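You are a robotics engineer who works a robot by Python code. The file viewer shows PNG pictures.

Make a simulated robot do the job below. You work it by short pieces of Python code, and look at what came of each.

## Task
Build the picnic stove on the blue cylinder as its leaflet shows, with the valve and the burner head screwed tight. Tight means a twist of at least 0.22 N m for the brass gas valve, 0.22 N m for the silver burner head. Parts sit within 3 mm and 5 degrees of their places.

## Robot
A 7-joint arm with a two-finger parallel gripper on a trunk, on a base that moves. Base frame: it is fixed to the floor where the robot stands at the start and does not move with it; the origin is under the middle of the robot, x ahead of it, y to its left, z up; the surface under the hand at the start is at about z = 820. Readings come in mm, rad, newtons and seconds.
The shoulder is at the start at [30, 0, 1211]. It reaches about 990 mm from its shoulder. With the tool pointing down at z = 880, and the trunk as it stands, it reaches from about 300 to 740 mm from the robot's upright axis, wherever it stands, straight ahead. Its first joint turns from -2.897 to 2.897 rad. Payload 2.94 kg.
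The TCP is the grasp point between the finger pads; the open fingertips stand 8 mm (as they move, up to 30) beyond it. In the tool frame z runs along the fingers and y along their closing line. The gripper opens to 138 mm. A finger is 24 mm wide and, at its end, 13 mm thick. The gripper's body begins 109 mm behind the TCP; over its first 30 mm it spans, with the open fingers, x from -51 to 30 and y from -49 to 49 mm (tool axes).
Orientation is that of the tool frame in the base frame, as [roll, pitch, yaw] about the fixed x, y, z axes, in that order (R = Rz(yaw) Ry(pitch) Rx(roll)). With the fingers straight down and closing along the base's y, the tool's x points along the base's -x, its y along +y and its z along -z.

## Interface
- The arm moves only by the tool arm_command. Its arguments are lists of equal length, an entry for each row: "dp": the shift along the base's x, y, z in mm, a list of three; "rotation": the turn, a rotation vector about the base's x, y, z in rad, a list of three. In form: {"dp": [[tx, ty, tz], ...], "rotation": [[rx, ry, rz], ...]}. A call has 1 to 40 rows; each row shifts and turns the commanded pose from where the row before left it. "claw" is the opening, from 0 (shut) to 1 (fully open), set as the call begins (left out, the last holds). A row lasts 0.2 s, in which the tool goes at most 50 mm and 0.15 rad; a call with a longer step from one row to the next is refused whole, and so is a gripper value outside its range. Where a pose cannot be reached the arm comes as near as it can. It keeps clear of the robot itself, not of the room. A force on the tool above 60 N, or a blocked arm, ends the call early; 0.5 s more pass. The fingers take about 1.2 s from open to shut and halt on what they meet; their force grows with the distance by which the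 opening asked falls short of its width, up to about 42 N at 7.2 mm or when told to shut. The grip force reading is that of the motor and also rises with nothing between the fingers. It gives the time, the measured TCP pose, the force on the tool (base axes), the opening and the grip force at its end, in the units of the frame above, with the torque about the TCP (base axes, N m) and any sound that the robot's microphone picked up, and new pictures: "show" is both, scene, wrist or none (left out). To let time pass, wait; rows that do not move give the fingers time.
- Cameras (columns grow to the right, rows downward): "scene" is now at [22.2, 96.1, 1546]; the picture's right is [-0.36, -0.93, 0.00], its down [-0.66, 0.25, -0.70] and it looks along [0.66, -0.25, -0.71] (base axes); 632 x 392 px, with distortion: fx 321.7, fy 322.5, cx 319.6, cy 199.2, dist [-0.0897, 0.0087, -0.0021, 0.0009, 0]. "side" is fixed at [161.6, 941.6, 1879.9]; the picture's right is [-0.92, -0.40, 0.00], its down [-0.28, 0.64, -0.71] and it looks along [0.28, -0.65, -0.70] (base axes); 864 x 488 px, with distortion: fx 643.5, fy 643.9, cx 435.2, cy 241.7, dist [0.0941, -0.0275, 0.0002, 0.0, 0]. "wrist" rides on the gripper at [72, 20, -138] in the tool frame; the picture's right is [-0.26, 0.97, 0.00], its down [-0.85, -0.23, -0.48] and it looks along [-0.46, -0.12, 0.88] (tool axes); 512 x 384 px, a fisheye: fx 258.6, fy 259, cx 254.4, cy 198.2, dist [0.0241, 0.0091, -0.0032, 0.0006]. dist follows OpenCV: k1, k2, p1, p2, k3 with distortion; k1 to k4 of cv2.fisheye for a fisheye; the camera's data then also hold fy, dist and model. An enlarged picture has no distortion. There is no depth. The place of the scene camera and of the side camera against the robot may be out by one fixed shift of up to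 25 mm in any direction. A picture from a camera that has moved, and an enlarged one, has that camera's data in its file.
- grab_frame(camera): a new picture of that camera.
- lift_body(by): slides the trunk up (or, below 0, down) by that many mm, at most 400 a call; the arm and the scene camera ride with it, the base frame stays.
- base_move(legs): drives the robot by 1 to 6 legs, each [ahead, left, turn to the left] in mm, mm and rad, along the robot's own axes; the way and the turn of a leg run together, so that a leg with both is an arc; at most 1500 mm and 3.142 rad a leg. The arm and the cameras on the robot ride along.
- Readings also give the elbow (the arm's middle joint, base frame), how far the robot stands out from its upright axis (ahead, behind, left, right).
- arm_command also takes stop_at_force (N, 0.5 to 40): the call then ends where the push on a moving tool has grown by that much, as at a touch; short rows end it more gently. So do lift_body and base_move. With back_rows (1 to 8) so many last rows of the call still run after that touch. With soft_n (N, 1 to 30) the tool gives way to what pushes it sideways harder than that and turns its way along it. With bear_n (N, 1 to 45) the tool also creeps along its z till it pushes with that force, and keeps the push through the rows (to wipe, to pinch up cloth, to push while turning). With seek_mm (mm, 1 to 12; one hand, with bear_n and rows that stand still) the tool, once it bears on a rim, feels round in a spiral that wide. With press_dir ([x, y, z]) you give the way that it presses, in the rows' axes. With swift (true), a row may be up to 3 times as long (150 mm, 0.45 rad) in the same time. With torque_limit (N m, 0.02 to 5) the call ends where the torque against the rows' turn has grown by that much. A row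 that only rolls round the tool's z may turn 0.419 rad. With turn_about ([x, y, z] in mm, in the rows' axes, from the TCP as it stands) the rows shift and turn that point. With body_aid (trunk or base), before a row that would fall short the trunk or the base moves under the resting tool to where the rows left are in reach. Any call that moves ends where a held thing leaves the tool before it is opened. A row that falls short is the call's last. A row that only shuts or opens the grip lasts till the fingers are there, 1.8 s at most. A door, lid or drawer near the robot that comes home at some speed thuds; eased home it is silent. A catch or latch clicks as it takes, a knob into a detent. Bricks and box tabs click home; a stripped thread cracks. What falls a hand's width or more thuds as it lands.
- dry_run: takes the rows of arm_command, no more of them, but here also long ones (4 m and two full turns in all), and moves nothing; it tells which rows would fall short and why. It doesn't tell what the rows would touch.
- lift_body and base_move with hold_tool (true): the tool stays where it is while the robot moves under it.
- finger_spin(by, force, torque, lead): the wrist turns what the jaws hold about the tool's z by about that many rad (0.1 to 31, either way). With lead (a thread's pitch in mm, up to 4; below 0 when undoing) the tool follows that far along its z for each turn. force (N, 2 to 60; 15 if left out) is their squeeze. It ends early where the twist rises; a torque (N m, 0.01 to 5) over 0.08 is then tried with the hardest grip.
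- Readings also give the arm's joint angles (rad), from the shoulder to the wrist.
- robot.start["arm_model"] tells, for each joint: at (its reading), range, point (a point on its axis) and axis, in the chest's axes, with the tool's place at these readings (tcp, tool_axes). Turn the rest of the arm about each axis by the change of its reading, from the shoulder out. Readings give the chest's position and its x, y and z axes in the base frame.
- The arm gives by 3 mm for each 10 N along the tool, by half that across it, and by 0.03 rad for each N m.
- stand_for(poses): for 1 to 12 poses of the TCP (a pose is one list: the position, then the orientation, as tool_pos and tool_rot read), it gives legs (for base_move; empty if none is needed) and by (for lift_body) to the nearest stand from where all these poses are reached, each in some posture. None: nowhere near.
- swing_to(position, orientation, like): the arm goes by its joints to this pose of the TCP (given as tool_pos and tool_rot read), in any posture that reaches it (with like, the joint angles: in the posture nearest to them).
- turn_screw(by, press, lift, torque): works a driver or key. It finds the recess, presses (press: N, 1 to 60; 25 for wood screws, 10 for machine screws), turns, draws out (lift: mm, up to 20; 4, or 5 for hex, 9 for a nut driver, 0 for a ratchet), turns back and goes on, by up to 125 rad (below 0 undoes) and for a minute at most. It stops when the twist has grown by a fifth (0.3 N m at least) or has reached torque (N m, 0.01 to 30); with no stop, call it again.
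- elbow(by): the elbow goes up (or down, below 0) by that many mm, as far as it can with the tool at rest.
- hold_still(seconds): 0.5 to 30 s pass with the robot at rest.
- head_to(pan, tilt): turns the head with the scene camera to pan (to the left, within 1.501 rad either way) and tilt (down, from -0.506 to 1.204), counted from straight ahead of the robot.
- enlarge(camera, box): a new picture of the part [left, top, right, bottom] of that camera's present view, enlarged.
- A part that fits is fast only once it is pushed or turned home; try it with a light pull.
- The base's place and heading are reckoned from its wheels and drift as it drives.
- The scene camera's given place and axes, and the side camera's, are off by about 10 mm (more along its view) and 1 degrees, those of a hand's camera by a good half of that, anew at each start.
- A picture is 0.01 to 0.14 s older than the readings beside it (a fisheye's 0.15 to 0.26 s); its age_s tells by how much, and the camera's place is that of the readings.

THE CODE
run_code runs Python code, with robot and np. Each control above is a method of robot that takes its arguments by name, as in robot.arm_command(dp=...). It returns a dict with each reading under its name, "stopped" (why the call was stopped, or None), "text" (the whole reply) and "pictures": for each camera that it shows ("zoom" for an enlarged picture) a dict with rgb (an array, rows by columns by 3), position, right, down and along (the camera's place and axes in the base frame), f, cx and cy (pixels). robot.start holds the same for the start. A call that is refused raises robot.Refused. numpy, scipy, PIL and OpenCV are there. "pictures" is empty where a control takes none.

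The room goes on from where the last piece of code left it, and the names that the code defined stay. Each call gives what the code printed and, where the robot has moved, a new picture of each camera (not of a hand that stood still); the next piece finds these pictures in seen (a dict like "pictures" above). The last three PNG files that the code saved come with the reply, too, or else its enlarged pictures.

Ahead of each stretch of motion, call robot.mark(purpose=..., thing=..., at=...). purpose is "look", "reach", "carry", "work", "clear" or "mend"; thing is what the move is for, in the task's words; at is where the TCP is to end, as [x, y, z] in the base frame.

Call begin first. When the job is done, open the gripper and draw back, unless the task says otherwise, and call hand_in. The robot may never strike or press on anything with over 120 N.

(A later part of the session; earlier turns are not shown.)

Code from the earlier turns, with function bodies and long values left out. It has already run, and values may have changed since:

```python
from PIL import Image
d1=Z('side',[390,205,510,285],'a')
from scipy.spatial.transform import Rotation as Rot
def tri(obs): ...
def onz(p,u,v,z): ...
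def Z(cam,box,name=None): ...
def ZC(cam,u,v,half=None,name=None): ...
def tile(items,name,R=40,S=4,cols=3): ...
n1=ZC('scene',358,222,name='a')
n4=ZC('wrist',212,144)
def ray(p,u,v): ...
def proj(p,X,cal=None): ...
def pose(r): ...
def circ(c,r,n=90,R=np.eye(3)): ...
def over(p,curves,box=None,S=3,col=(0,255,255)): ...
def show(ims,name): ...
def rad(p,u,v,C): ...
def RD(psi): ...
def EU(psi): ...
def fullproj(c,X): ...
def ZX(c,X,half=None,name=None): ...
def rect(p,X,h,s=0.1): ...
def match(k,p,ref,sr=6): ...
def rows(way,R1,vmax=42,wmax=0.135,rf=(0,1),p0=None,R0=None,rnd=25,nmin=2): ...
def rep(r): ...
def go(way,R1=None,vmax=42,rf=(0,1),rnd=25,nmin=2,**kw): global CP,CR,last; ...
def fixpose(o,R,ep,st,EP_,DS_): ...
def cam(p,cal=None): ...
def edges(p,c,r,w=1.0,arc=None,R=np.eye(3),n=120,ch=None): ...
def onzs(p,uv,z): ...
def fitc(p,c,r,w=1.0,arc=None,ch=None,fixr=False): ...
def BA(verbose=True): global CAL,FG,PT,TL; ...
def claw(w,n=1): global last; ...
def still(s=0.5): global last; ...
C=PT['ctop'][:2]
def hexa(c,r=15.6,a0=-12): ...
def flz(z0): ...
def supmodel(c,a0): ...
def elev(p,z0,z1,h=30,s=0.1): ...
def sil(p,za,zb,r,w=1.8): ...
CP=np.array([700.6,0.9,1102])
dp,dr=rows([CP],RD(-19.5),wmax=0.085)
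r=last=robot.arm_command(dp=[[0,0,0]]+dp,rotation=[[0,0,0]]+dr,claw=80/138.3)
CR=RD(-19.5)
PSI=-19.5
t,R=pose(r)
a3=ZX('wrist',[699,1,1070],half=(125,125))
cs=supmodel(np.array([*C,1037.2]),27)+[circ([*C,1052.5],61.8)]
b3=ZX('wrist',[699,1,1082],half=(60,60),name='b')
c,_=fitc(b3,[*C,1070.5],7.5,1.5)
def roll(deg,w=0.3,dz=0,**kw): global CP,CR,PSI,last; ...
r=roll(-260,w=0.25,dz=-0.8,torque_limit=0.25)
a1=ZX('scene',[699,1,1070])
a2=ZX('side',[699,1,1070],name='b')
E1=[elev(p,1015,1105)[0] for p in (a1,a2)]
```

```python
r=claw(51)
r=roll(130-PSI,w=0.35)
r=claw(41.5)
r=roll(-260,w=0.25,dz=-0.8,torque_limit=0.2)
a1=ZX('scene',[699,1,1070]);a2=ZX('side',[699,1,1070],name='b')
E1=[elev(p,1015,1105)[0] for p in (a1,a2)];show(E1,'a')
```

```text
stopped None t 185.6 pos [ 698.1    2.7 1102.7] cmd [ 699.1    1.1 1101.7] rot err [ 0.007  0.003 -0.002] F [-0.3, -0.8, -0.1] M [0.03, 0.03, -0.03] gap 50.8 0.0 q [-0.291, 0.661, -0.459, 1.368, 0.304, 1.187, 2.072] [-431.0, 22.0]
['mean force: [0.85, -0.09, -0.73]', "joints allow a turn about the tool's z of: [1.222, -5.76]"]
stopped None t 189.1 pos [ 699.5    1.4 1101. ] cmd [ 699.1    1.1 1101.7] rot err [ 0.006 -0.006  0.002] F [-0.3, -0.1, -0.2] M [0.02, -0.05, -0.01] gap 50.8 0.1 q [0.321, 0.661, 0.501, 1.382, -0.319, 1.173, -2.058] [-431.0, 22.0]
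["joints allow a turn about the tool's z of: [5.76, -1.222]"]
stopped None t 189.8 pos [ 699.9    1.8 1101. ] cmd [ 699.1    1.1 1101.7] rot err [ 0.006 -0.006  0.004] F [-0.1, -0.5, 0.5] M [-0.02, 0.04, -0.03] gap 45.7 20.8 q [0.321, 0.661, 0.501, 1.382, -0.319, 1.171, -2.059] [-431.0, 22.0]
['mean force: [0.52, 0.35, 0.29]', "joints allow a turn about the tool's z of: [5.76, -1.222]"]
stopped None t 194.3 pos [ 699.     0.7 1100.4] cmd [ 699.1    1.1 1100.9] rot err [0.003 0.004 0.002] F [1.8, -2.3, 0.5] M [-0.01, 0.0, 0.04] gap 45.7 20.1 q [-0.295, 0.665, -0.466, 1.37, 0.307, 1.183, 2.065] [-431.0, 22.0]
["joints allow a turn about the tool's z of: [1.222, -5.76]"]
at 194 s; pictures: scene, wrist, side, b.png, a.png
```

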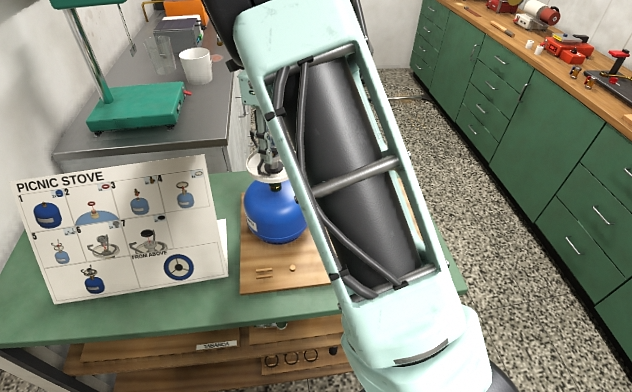

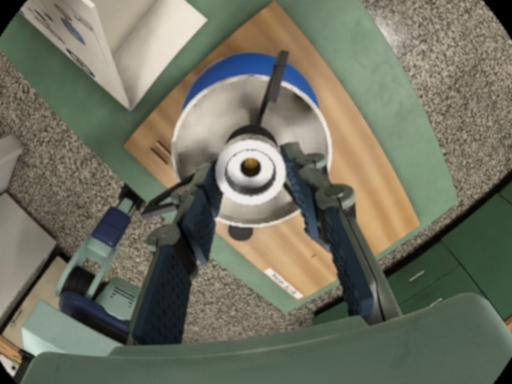

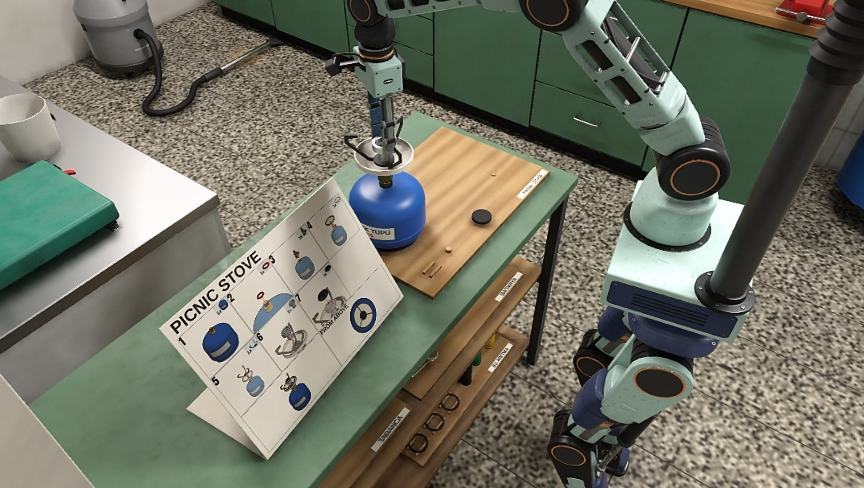

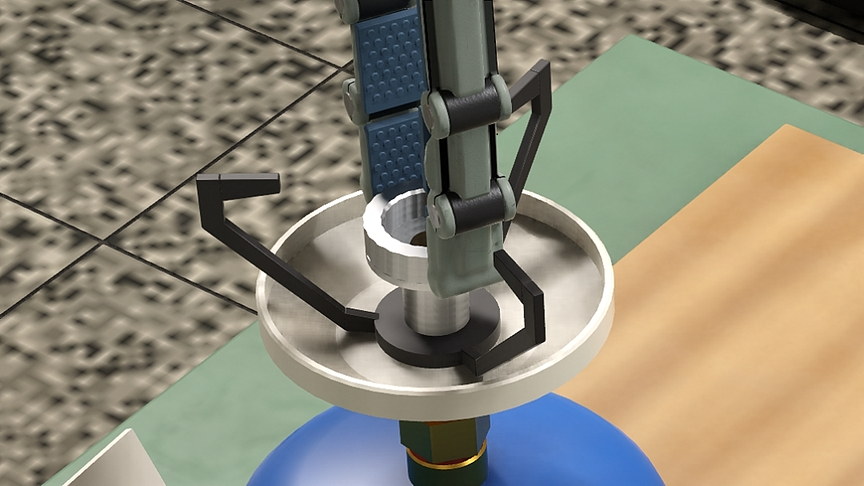

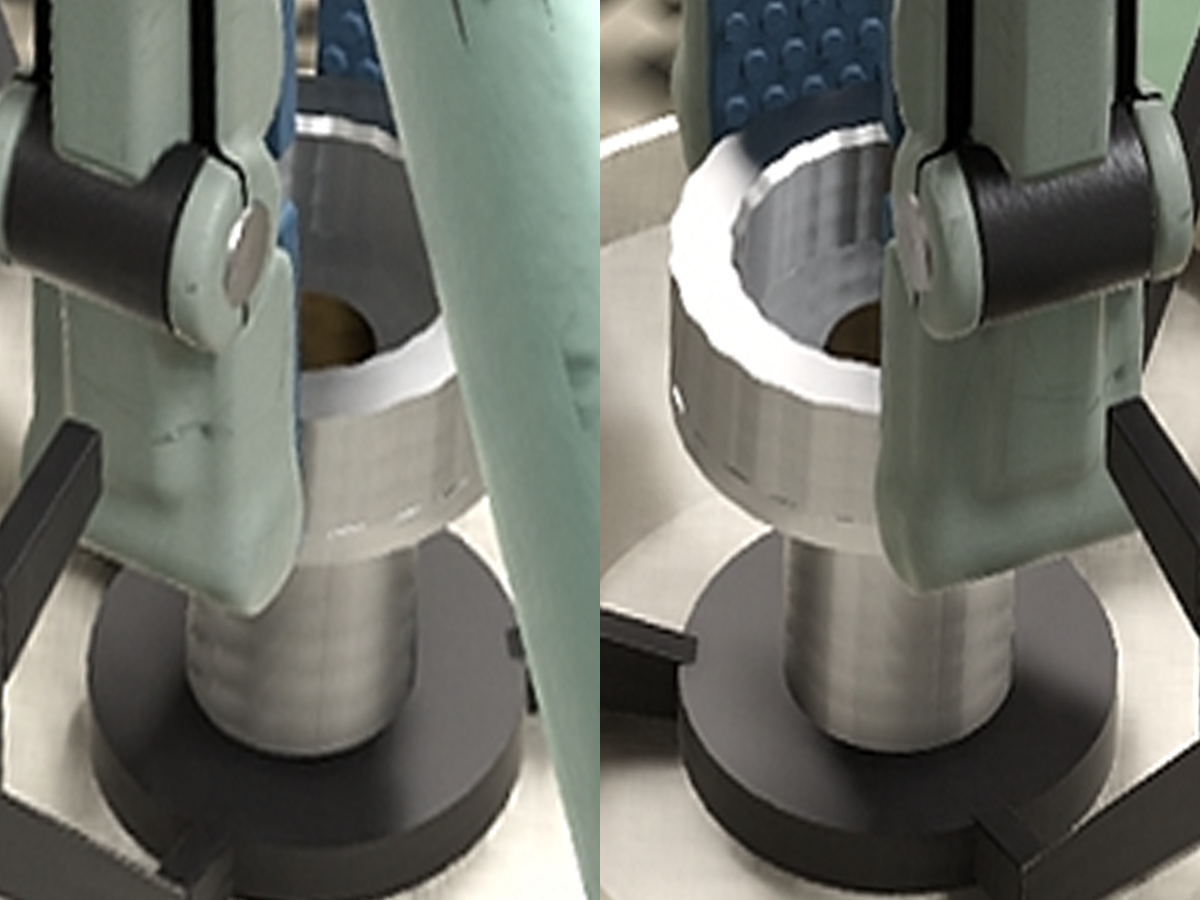

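```python
r=claw(51)
r=roll(130-PSI,w=0.35)
r=claw(0)
st=[0.06]+[0.14]*19+[0.1,0.08]+[0.05]*18
print(np.degrees(sum(st)))
r=last=robot.arm_command(dp=[[0,0,-s*1.25/6.283] for s in st],rotation=[[0,0,-s] for s in st],torque_limit=0.18);print(r['text'])
a1=ZX('scene',[699,1,1070]);a2=ZX('side',[699,1,1070],name='b')
E1=[elev(p,1015,1105)[0] for p in (a1,a2)];show(E1,'a')
```

```text
stopped None t 194.9 pos [ 698.7    2.4 1100.6] cmd [ 699.1    1.1 1100.9] rot err [ 0.004  0.003 -0.004] F [1.2, -0.7, 0.1] M [0.0, 0.02, 0.02] gap 50.9 0.0 q [-0.297, 0.663, -0.468, 1.372, 0.307, 1.183, 2.07] [-431.0, 22.0]
['mean force: [0.48, -1.31, -0.17]', "joints allow a turn about the tool's z of: [1.222, -5.76]"]
stopped None t 198.4 pos [ 698.8    1.1 1100.4] cmd [ 699.1    1.1 1100.9] rot err [ 0.006 -0.007  0.005] F [0.2, -0.7, -0.9] M [-0.03, 0.04, -0.01] gap 51.2 0.0 q [0.318, 0.66, 0.496, 1.386, -0.318, 1.168, -2.059] [-431.0, 22.0]
["joints allow a turn about the tool's z of: [5.76, -1.222]"]
stopped None t 199.4 pos [ 699.6    0.9 1100.8] cmd [ 699.1    1.1 1100.9] rot err [ 0.005 -0.007  0.005] F [0.8, 0.1, -1.4] M [-0.02, 0.01, 0.01] gap 45.3 40.4 q [0.318, 0.66, 0.494, 1.386, -0.318, 1.168, -2.059] [-431.0, 22.0]
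['mean force: [0.42, 0.2, 0.0]', "joints allow a turn about the tool's z of: [5.76, -1.222]"]
217.72396214971283
clock: 209.0
tool_pos: [698.9, 2.1, 1100.5]
tool_rot: [-3.138, -0.001, 1.693]
force: [-0.3, 1.5, -0.1]
moment: [0.11, -0.02, -0.18]
finger_gap: 44.3
grip_force: 36.4
joint angles: [-0.194, 0.641, -0.298, 1.367, 0.192, 1.166, 1.325]
elbow: [368.9, 37.1, 1478.4]
joints allow a turn about the tool's z of: [2.094, -5.061]
trunk travel left (down, up): [-431.0, 22.0]
robot x, y, heading: [96.0, 1.4, 0.002]
stands out: [652.0, 283.0, 283.0, 283.0]
chest position: [99.0, 0.6, 1210.1]
chest axes: [[1.0, 0.0012, 0.0], [-0.0012, 1.0, -0.0001], [0.0, 0.0001, 1.0]]
head pan, tilt: [-0.363, 0.789]
stopped in row 40: the torque grew by the amount asked; the commanded pose is now the measured one
at 209 s; pictures: scene, wrist, side, b.png, a.png
```

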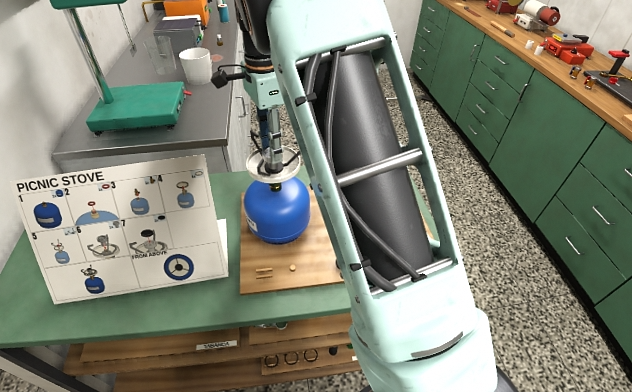

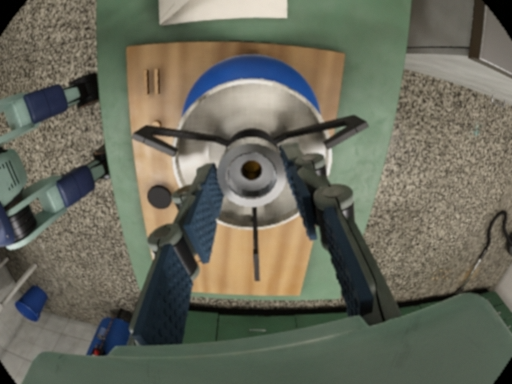

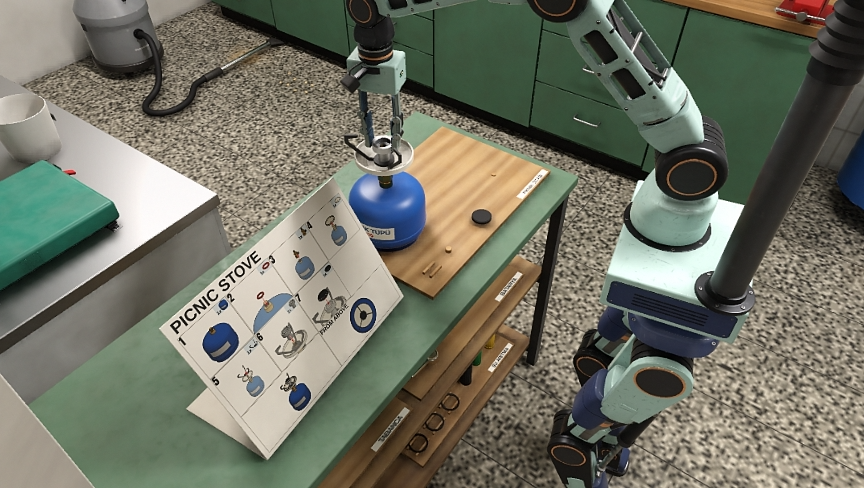

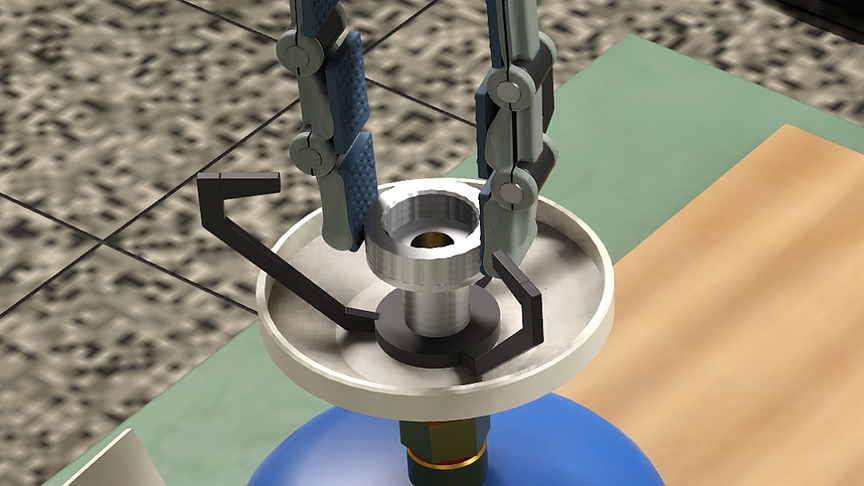

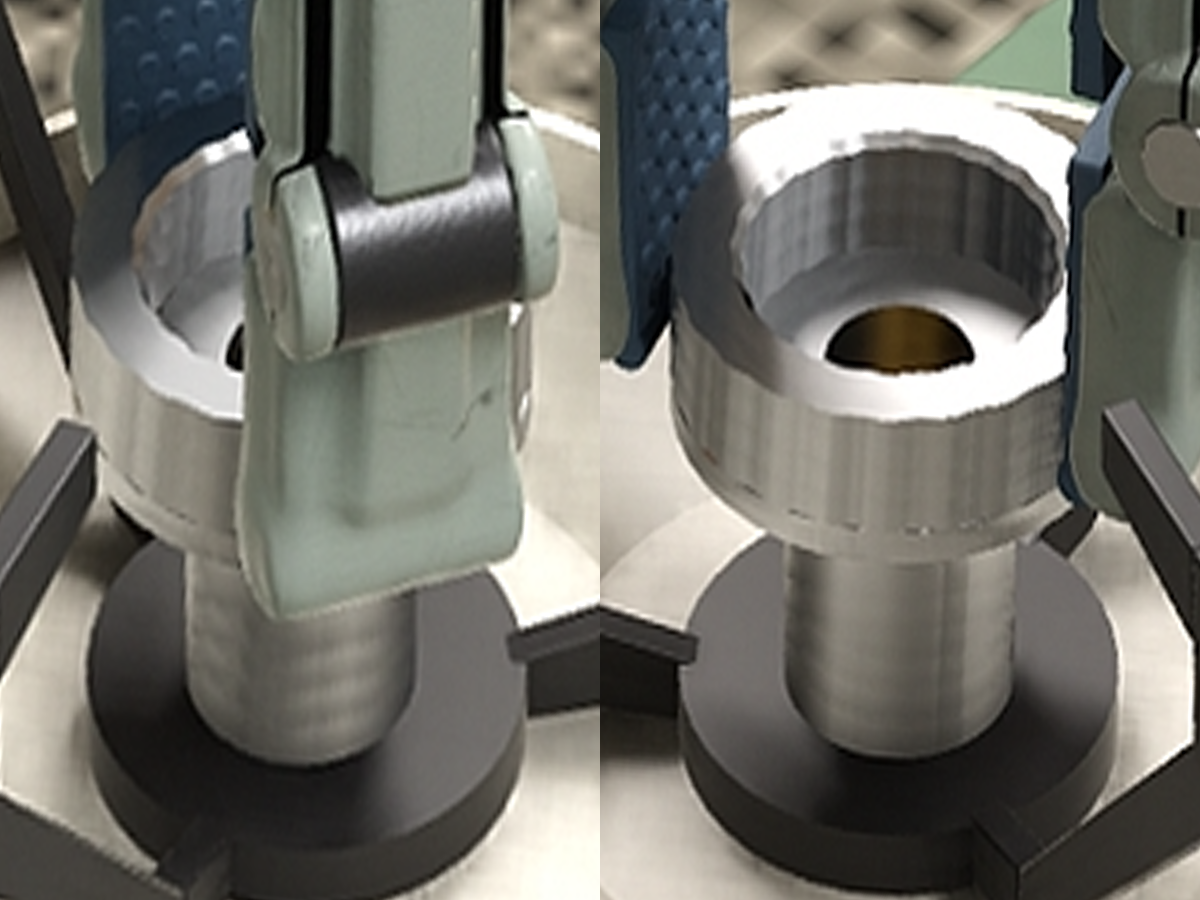

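```python
robot.mark(purpose='work',thing='silver burner head',at=[699,1,1100])
for i in range(6):
    r=last=robot.arm_command(dp=[[0,0,0]]*2,rotation=[[0,0,-0.0125]]*2)
    print(r['tool_rot'],r['moment'],r['force'],r['finger_gap'],r['grip_force'],[l for l in r['text'].split('\n') if l.split(':')[0] not in robot.start])
    if r['moment'][2]>=0.31 or r['stopped']: break
a1=ZX('scene',[699,1,1040],name='a');a2=ZX('side',[699,1,1050],name='b')
```

```text
[-3.139, -0.003, 1.681] [0.01, -0.01, 0.16] [0.4, 0.0, 0.3] 44.3 36.2 ["joints allow a turn about the tool's z of: [2.094, -5.061]"]
[-3.138, -0.001, 1.651] [0.01, -0.01, 0.19] [0.1, 0.7, -1.3] 44.3 36.7 ["joints allow a turn about the tool's z of: [2.094, -5.061]"]
[-3.136, -0.002, 1.63] [0.0, -0.02, 0.23] [0.0, -0.1, 0.1] 44.3 36.5 ["joints allow a turn about the tool's z of: [2.094, -5.061]"]
[-3.137, -0.003, 1.601] [-0.03, 0.02, 0.24] [-0.3, -0.4, 0.4] 44.3 36.4 ["joints allow a turn about the tool's z of: [1.92, -5.061]"]
[-3.138, -0.003, 1.581] [0.02, 0.01, 0.24] [0.1, -0.6, 0.1] 44.3 36.5 ["joints allow a turn about the tool's z of: [1.92, -5.061]"]
[-3.136, -0.002, 1.555] [0.0, -0.04, 0.25] [0.1, -0.4, -0.2] 44.3 36.8 ["joints allow a turn about the tool's z of: [1.92, -5.061]"]
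at 213 s; pictures: scene, wrist, side, a.png, b.png
```

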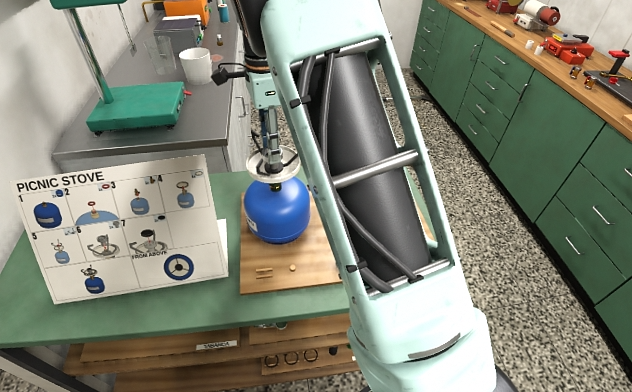

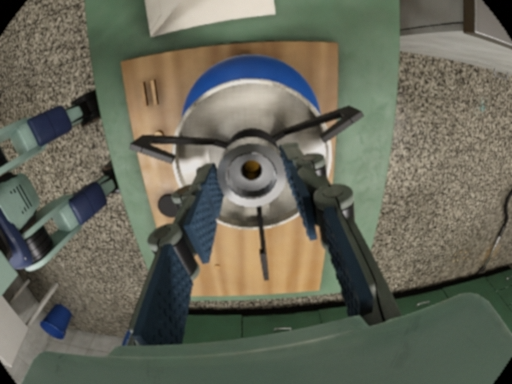

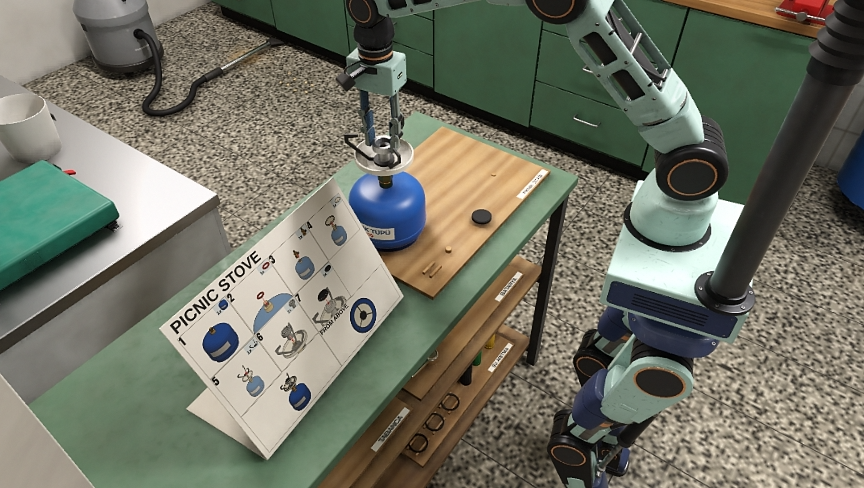

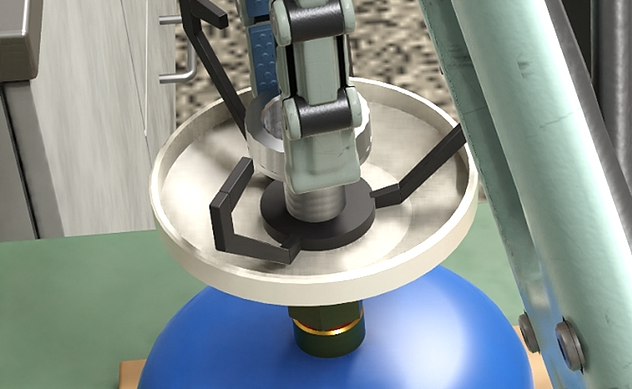

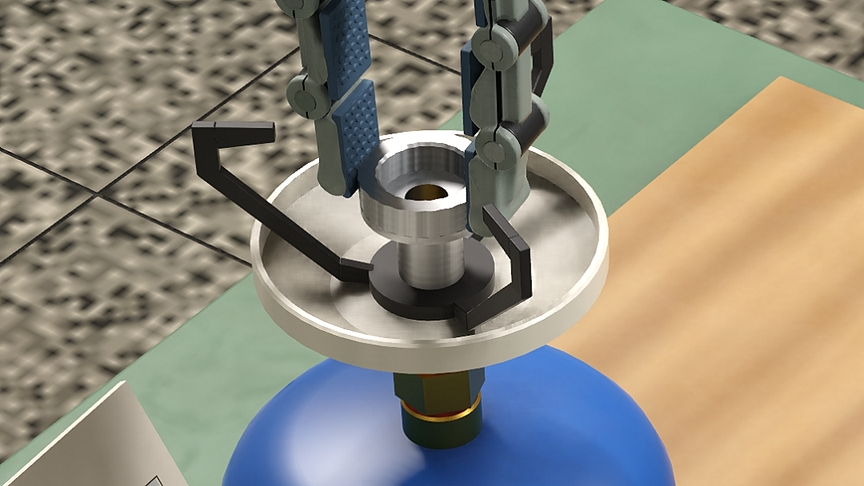

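```python
ms=[0.25]
for i in range(7):
    r=last=robot.arm_command(dp=[[0,0,0]]*3,rotation=[[0,0,-0.015]]*3)
    print(r['tool_rot'],r['moment'],r['force'],r['finger_gap'],r['grip_force'],[l for l in r['text'].split('\n') if l.split(':')[0] not in robot.start][1:])
    ms.append(r['moment'][2])
    if np.mean(ms[-2:])>=0.315 or r['stopped']: break
a1=ZX('scene',[699,1,1040],name='a');a2=ZX('side',[699,1,1050],name='b')
e1=Z('side',[390,205,510,285])
Image.fromarray(np.hstack([d1['rgb'][:,:400],e1['rgb'][:,:400]])).save('c.png')
```

```text
[-3.139, 0.0, 1.505] [-0.02, 0.0, 0.25] [0.6, -0.9, 1.0] 44.3 36.7 []
[-3.14, 0.001, 1.468] [0.0, 0.04, 0.29] [3.8, -1.0, 0.2] 44.3 36.4 []
[-3.139, 0.0, 1.423] [0.01, -0.01, 0.36] [2.4, -1.4, 0.1] 44.3 37.2 []
at 215 s; pictures: scene, wrist, side, a.png, b.png, c.png
```

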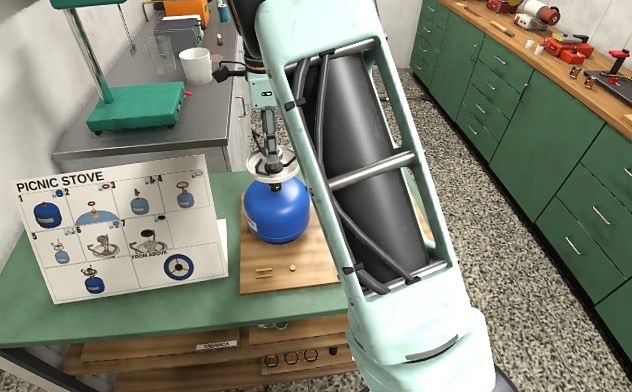

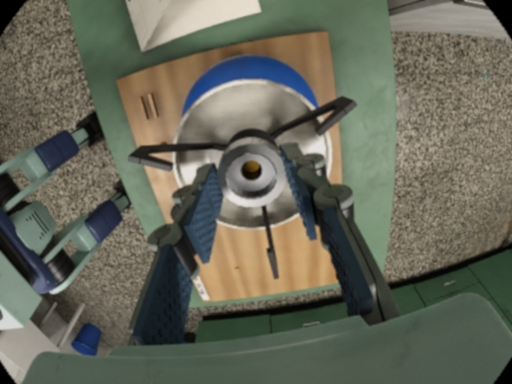

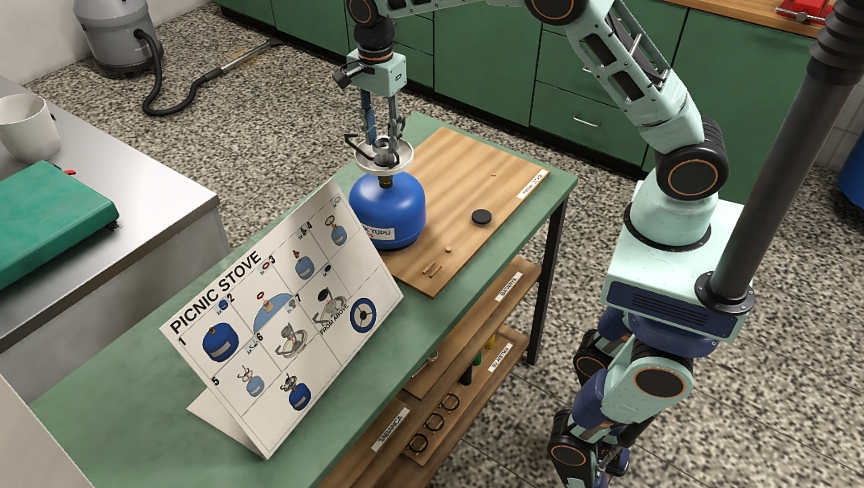

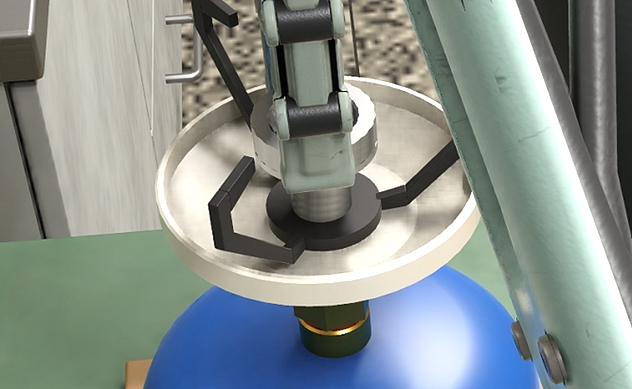

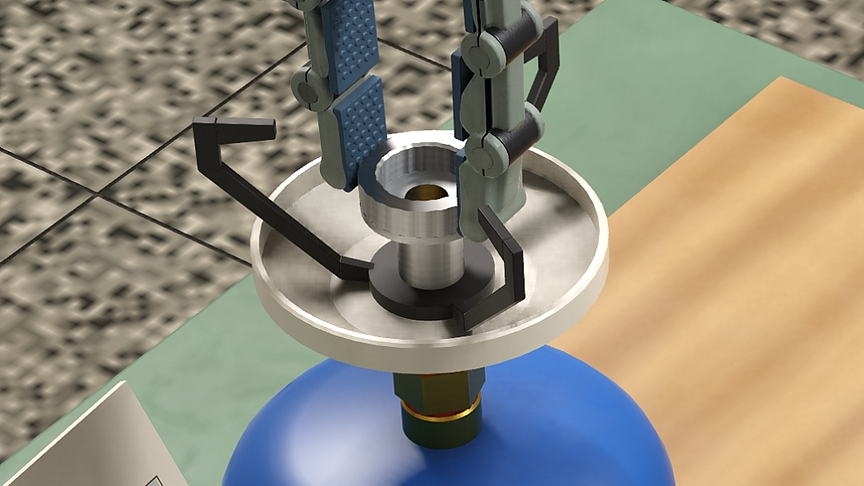

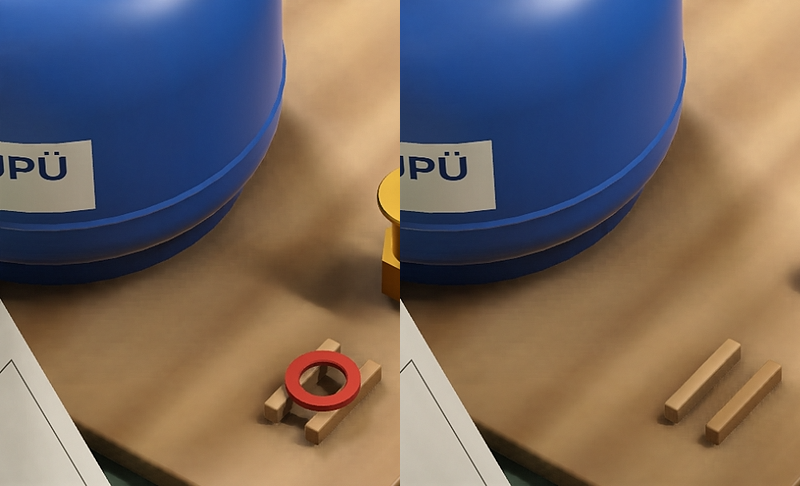

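```python
for i in range(2):
    r=last=robot.hold_still(seconds=0.5);print(r['moment'],r['tool_pos'],r['tool_rot'])
K=PT['cap'].copy()
b2=ZX('side',K)
cs=[circ(K,21.5),circ(K-[0,0,2],23.5),circ(K-[0,0,8],23.5),circ(K-[0,0,15],15.5)]
show([over(p,cs) for p in (n1,b2,n4)],'a')
```

```text
[-0.04, 0.02, 0.22] [699.3, 2.3, 1100.4] [-3.14, 0.001, 1.416]
[0.06, 0.01, 0.14] [699.3, 2.3, 1100.4] [-3.139, 0.001, 1.414]
at 216 s; pictures: scene, wrist, side, a.png
```

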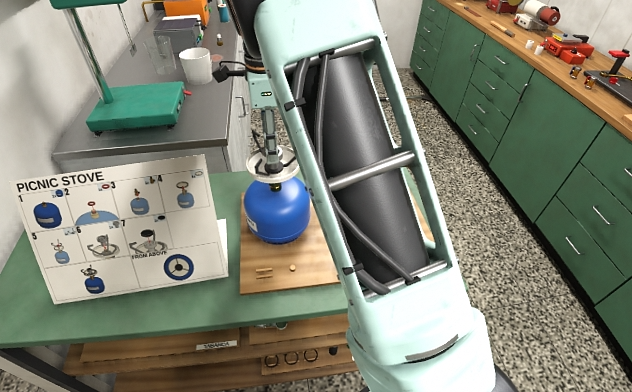

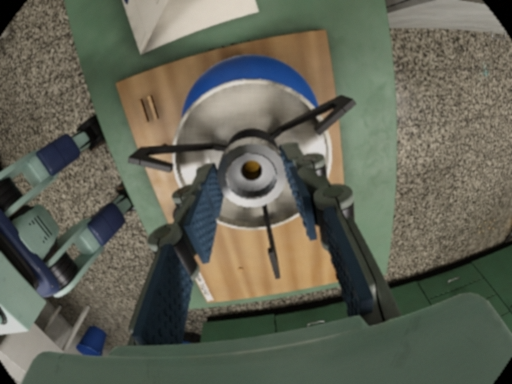

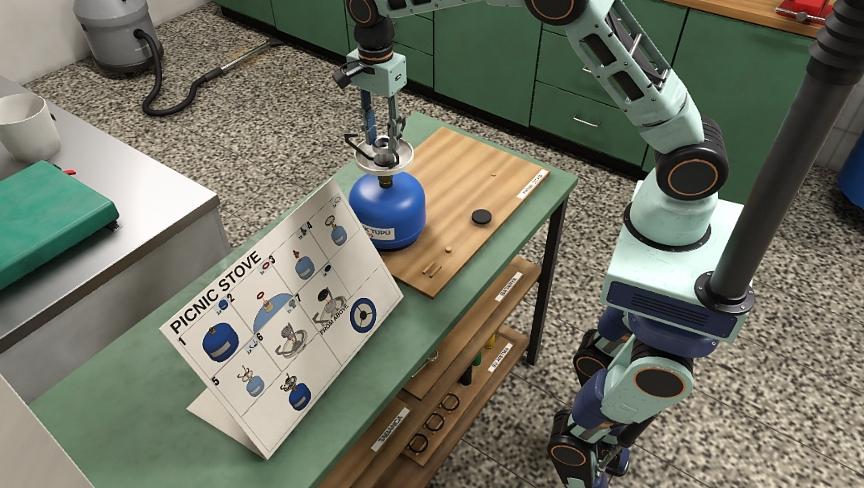

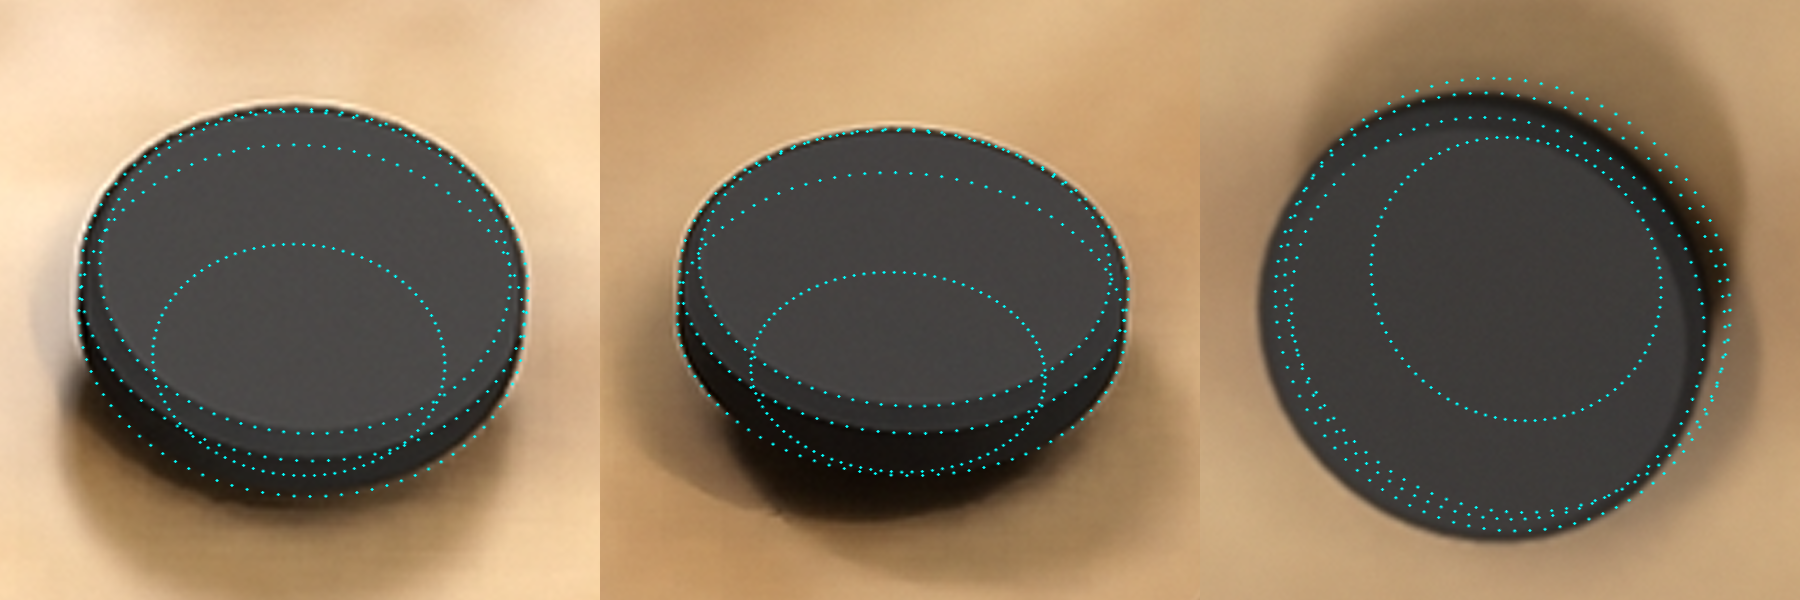

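```python
PSI=np.degrees(1.411)-180
CP=np.array([699.1,1.5,1100.3]);CR=Rot.from_euler('xyz',[-3.139,-0.001,1.411]).as_matrix()
robot.mark(purpose='clear',thing='silver burner head',at=[699,1.5,1150])
r=claw(57)
robot.mark(purpose='reach',thing='black burner cap',at=[K[0],K[1],867.5])
r=go([[CP[0],CP[1],1155],[560,-95,1150],[K[0],K[1],1040],[K[0],K[1],888]],RD(-43),rnd=35,rf=(0.2,0.8))
r=still()
t,R=pose(r)
b3=ZX('wrist',K,half=(60,60),name='c')
c,_=fitc(b3,K-[0,0,2],23.5,2,arc=[(-130,60)]);print(c-t)
a1=ZX('scene',[699,1,1060]);a2=ZX('side',[699,1,1060])
cs=supmodel(np.array([*C,1037.2]),17)+[circ([*C,1052.5],61.8),circ([*C,1079.6],23),circ([*C,1079.6],17)]
show([over(p,cs) for p in (a1,a2)],'a')
```

```text
stopped None t 216.5 pos [ 700.3    2.3 1099.3] cmd [ 699.1    1.5 1100.3] rot err [-0.001  0.    -0.001] F [-0.2, -0.9, -0.2] M [0.02, 0.03, -0.02] gap 56.6 0.1 q [-0.232, 0.648, -0.358, 1.37, 0.234, 1.168, 1.581] [-431.0, 22.0]
['mean force: [0.69, -0.59, 0.05]', "joints allow a turn about the tool's z of: [1.745, -5.236]"]
stopped None t 220.3 pos [ 513.8 -113.9  888.6] cmd [ 514.345 -115.286  888.   ] rot err [-0.003  0.004 -0.004] F [-0.8, 0.1, 0.7] M [0.01, 0.04, 0.0] gap 56.6 0.1 q [0.161, 0.663, -0.15, 2.122, 0.25, 0.377, 0.244] [-431.0, 22.0]
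["joints allow a turn about the tool's z of: [3.491, -4.538]"]
stopped None t 220.8 pos [ 513.8 -113.7  888.9] cmd [ 514.345 -115.286  888.   ] rot err [-0.001  0.003 -0.005] F [0.2, 0.2, 0.2] M [-0.01, 0.03, 0.0] gap 56.6 0.0 q [0.161, 0.661, -0.15, 2.122, 0.25, 0.377, 0.244] [-431.0, 22.0]
['mean force: [0.12, 0.11, 0.28]']
fit wrist [ 512.414 -115.256  844.606] 23.53 mad 0.02 64
[ -1.386  -1.556 -44.294]
at 221 s; pictures: scene, wrist, side, c.png, a.png
```

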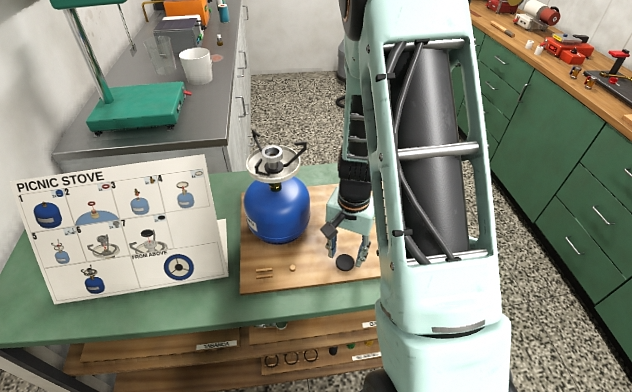

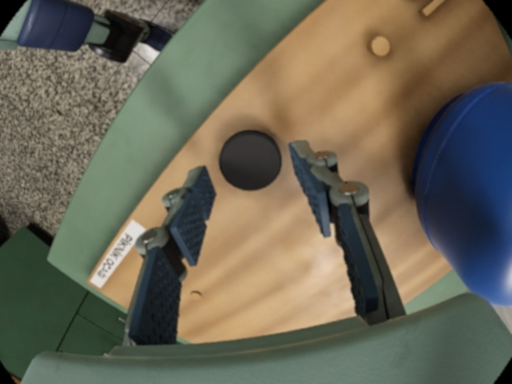

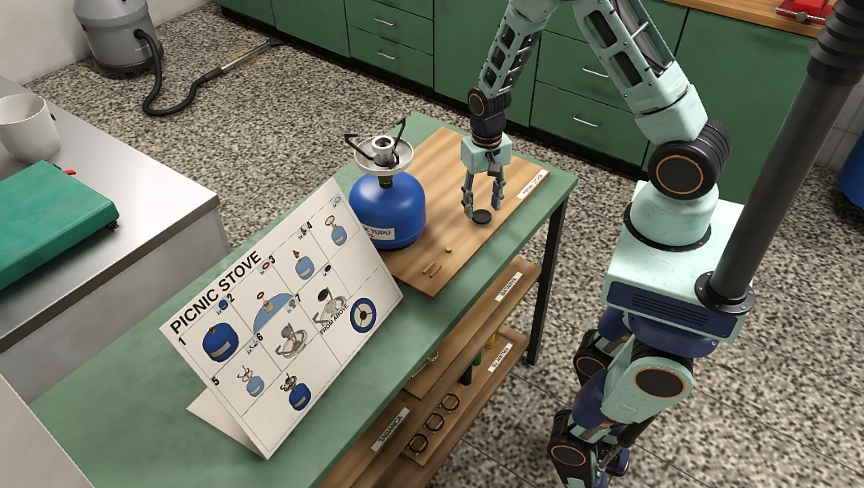

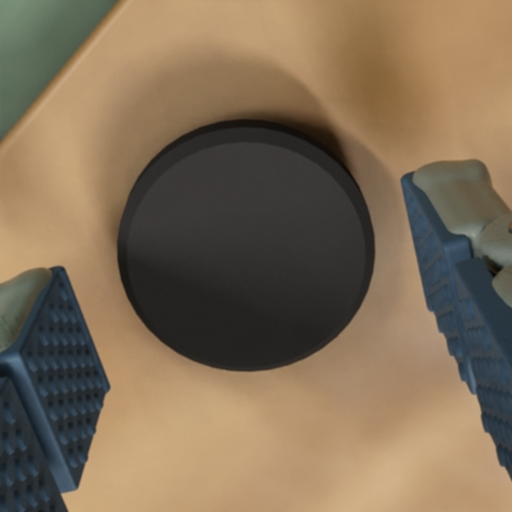

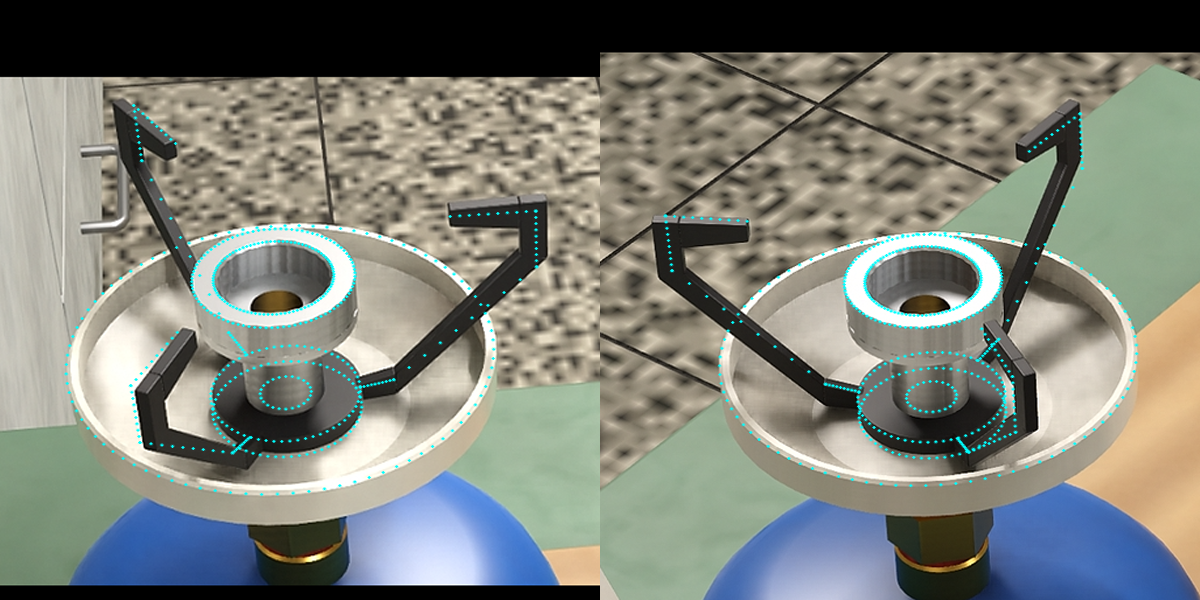

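```python
CP=CP+[0.3,0.8,0.2]
r=go([[CP[0]-1.2,CP[1]-1.3,867.3]],vmax=14)
r=claw(43,3)
assert 44<r['finger_gap']<49
tp,Rp=pose(r)
tg=[699.1,1.0,1120]
robot.mark(purpose='carry',thing='black burner cap',at=[699.1,1,1108])
r=go([[CP[0],CP[1],1050],[560,-90,1160],[699.1,1,1160],tg],rnd=35)
r=still()
t,R=pose(r)
a1=ZX('scene',[699,1,1085]);a2=ZX('side',[699,1,1085],name='b');a3=ZX('wrist',[699,1,1095],half=(65,65),name='c')
zt=t[2]-(tp[2]-846.6)
c,_=fitc(a3,[*C,zt-2],23.5,2,arc=[(-110,30)]);print(c-t)
A=[];b=[]
for p in (a1,a2):
    n_,s_=sil(p,zt-6.5,zt-2.5,23.5,2.5),sil(p,1070,1078,22.8);print(n_,s_);A.append(n_[2][:2]);b.append(s_[0]-n_[0])
dd=np.linalg.solve(A,b);print(dd)
show([elev(p,1040,1125)[0] for p in (a1,a2)],'a')
```

```text
stopped None t 221.6 pos [ 513.5 -115.4  868.3] cmd [ 513.445 -115.786  867.3  ] rot err [-0.001  0.005 -0.005] F [-0.1, -0.3, -0.5] M [-0.01, -0.01, 0.02] gap 56.6 0.0 q [0.18, 0.717, -0.129, 2.112, 0.26, 0.33, 0.23] [-431.0, 22.0]
["joints allow a turn about the tool's z of: [3.491, -4.538]"]
stopped None t 222.6 pos [ 511.7 -114.9  867.8] cmd [ 513.445 -115.786  867.3  ] rot err [ 0.     0.004 -0.005] F [-0.2, 0.0, 0.2] M [0.02, -0.01, -0.01] gap 46.3 15.5 q [0.182, 0.716, -0.129, 2.115, 0.262, 0.328, 0.23] [-431.0, 22.0]
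['mean force: [-0.08, -0.07, 0.23]', "joints allow a turn about the tool's z of: [3.491, -4.538]"]
stopped None t 226.3 pos [ 699.9    0.3 1119.9] cmd [ 699.1    1.  1120. ] rot err [ 0.     0.004 -0.005] F [-0.9, -0.4, -0.5] M [-0.01, -0.01, 0.0] gap 46.3 16.0 q [-0.122, 0.611, -0.19, 1.34, 0.117, 1.204, 0.679] [-431.0, 22.0]
["joints allow a turn about the tool's z of: [2.793, -4.189]"]
stopped None t 226.8 pos [ 700.     0.4 1119.4] cmd [ 699.1    1.  1120. ] rot err [-0.001  0.003 -0.005] F [0.1, 0.1, -0.4] M [0.04, 0.02, 0.01] gap 46.3 15.7 q [-0.122, 0.611, -0.19, 1.342, 0.117, 1.203, 0.679] [-431.0, 22.0]
['mean force: [0.38, 0.07, -0.75]']
fit wrist [ 696.196    3.443 1096.2  ] 25.41 mad 0.138 38
[ -3.804   3.043 -23.2  ]
(np.float64(-1.3999999999995936), np.float64(23.700000000000337), array([-0.195, -0.981,  0.   ])) (np.float64(1.3500000000004455), np.float64(23.15000000000033), array([-0.195, -0.981,  0.   ]))
(np.float64(1.1500000000004427), np.float64(22.55000000000032), array([-0.873, -0.488,  0.   ])) (np.float64(4.263256414560601e-13), np.float64(23.000000000000327), array([-0.873, -0.488,  0.   ]))
[ 3.247 -3.448]
at 227 s; pictures: scene, wrist, side, b.png, c.png, a.png
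```

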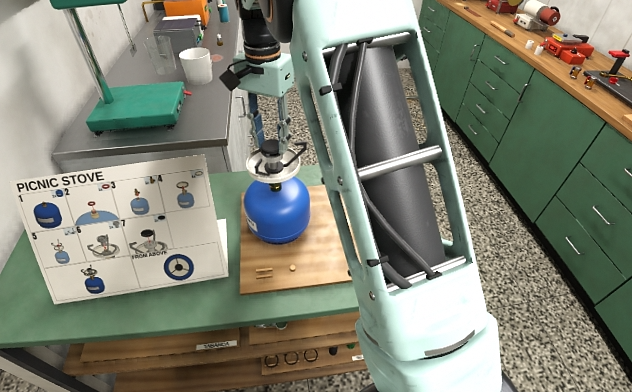

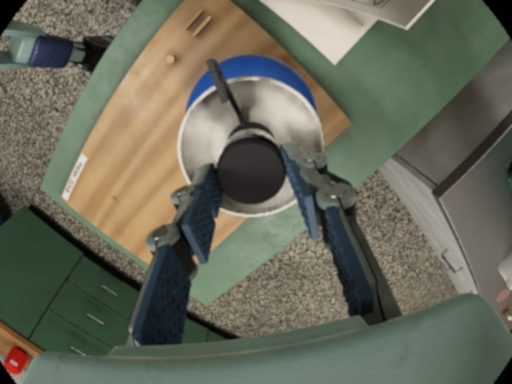

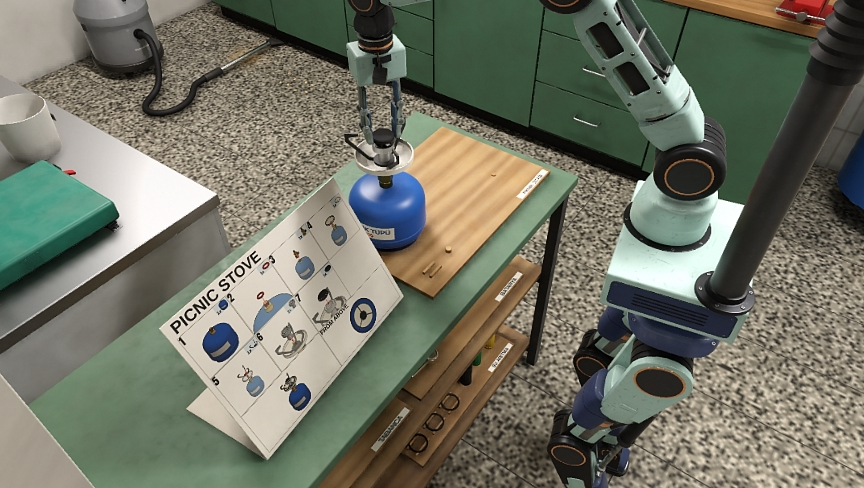

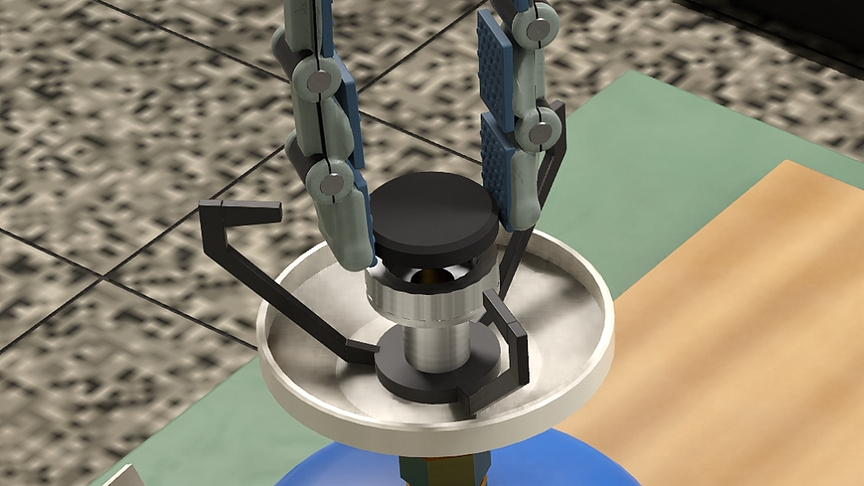

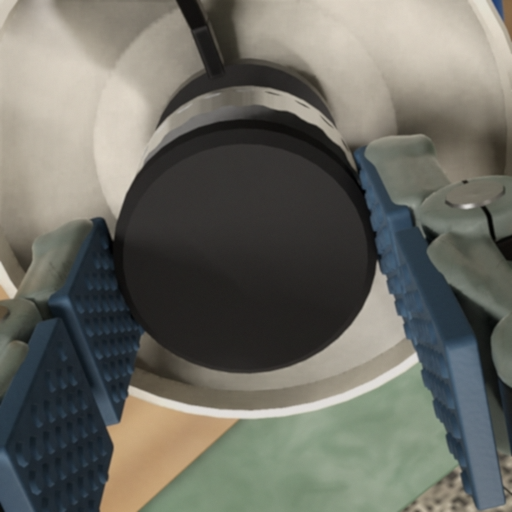

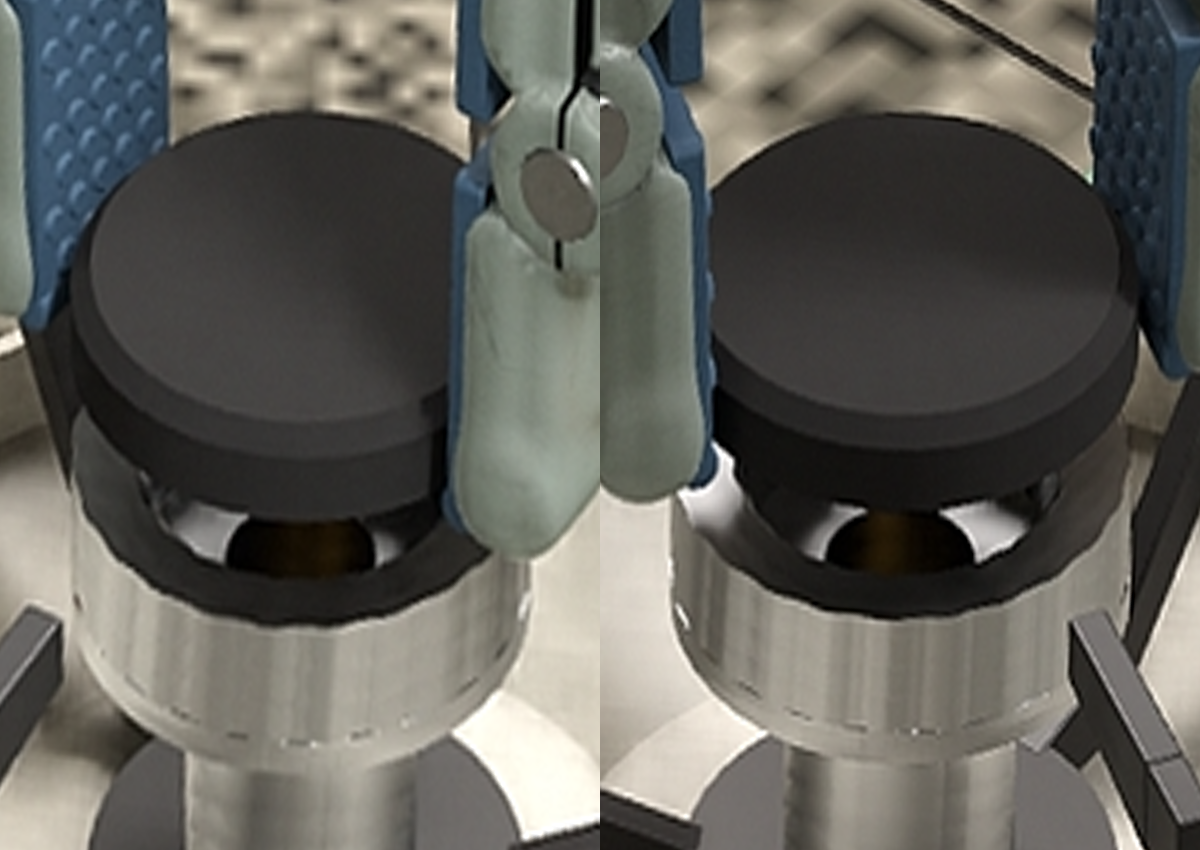

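```python
tg=[699.25,1.2,1105]
robot.mark(purpose='carry',thing='black burner cap',at=[699.2,1.2,1108])
r=go([tg],vmax=2.5,stop_at_force=5)
CP[:2]=tg[:2]
a1=ZX('scene',[699,1,1085]);a2=ZX('side',[699,1,1085],name='b')
show([elev(p,1040,1125)[0] for p in (a1,a2)],'a')
```

```text
stopped stopped in row 9: the force on the tool changed by as much as was asked; the commanded pose now lies on the row's line, as far along as the tool got t 229.1 pos [ 699.3    1.2 1109.1] cmd [ 699.25    1.2  1105.  ] rot err [-0.001  0.003 -0.005] F [0.4, 0.5, 0.9] M [-0.03, 0.0, -0.01] gap 46.3 15.3 q [-0.122, 0.62, -0.188, 1.36, 0.119, 1.176, 0.679] [-431.0, 22.0]
["joints allow a turn about the tool's z of: [2.793, -4.363]", "stopped in row 9: the force on the tool changed by as much as was asked; the commanded pose now lies on the row's line, as far along as the tool got"]
at 229 s; pictures: scene, wrist, side, b.png, a.png
```

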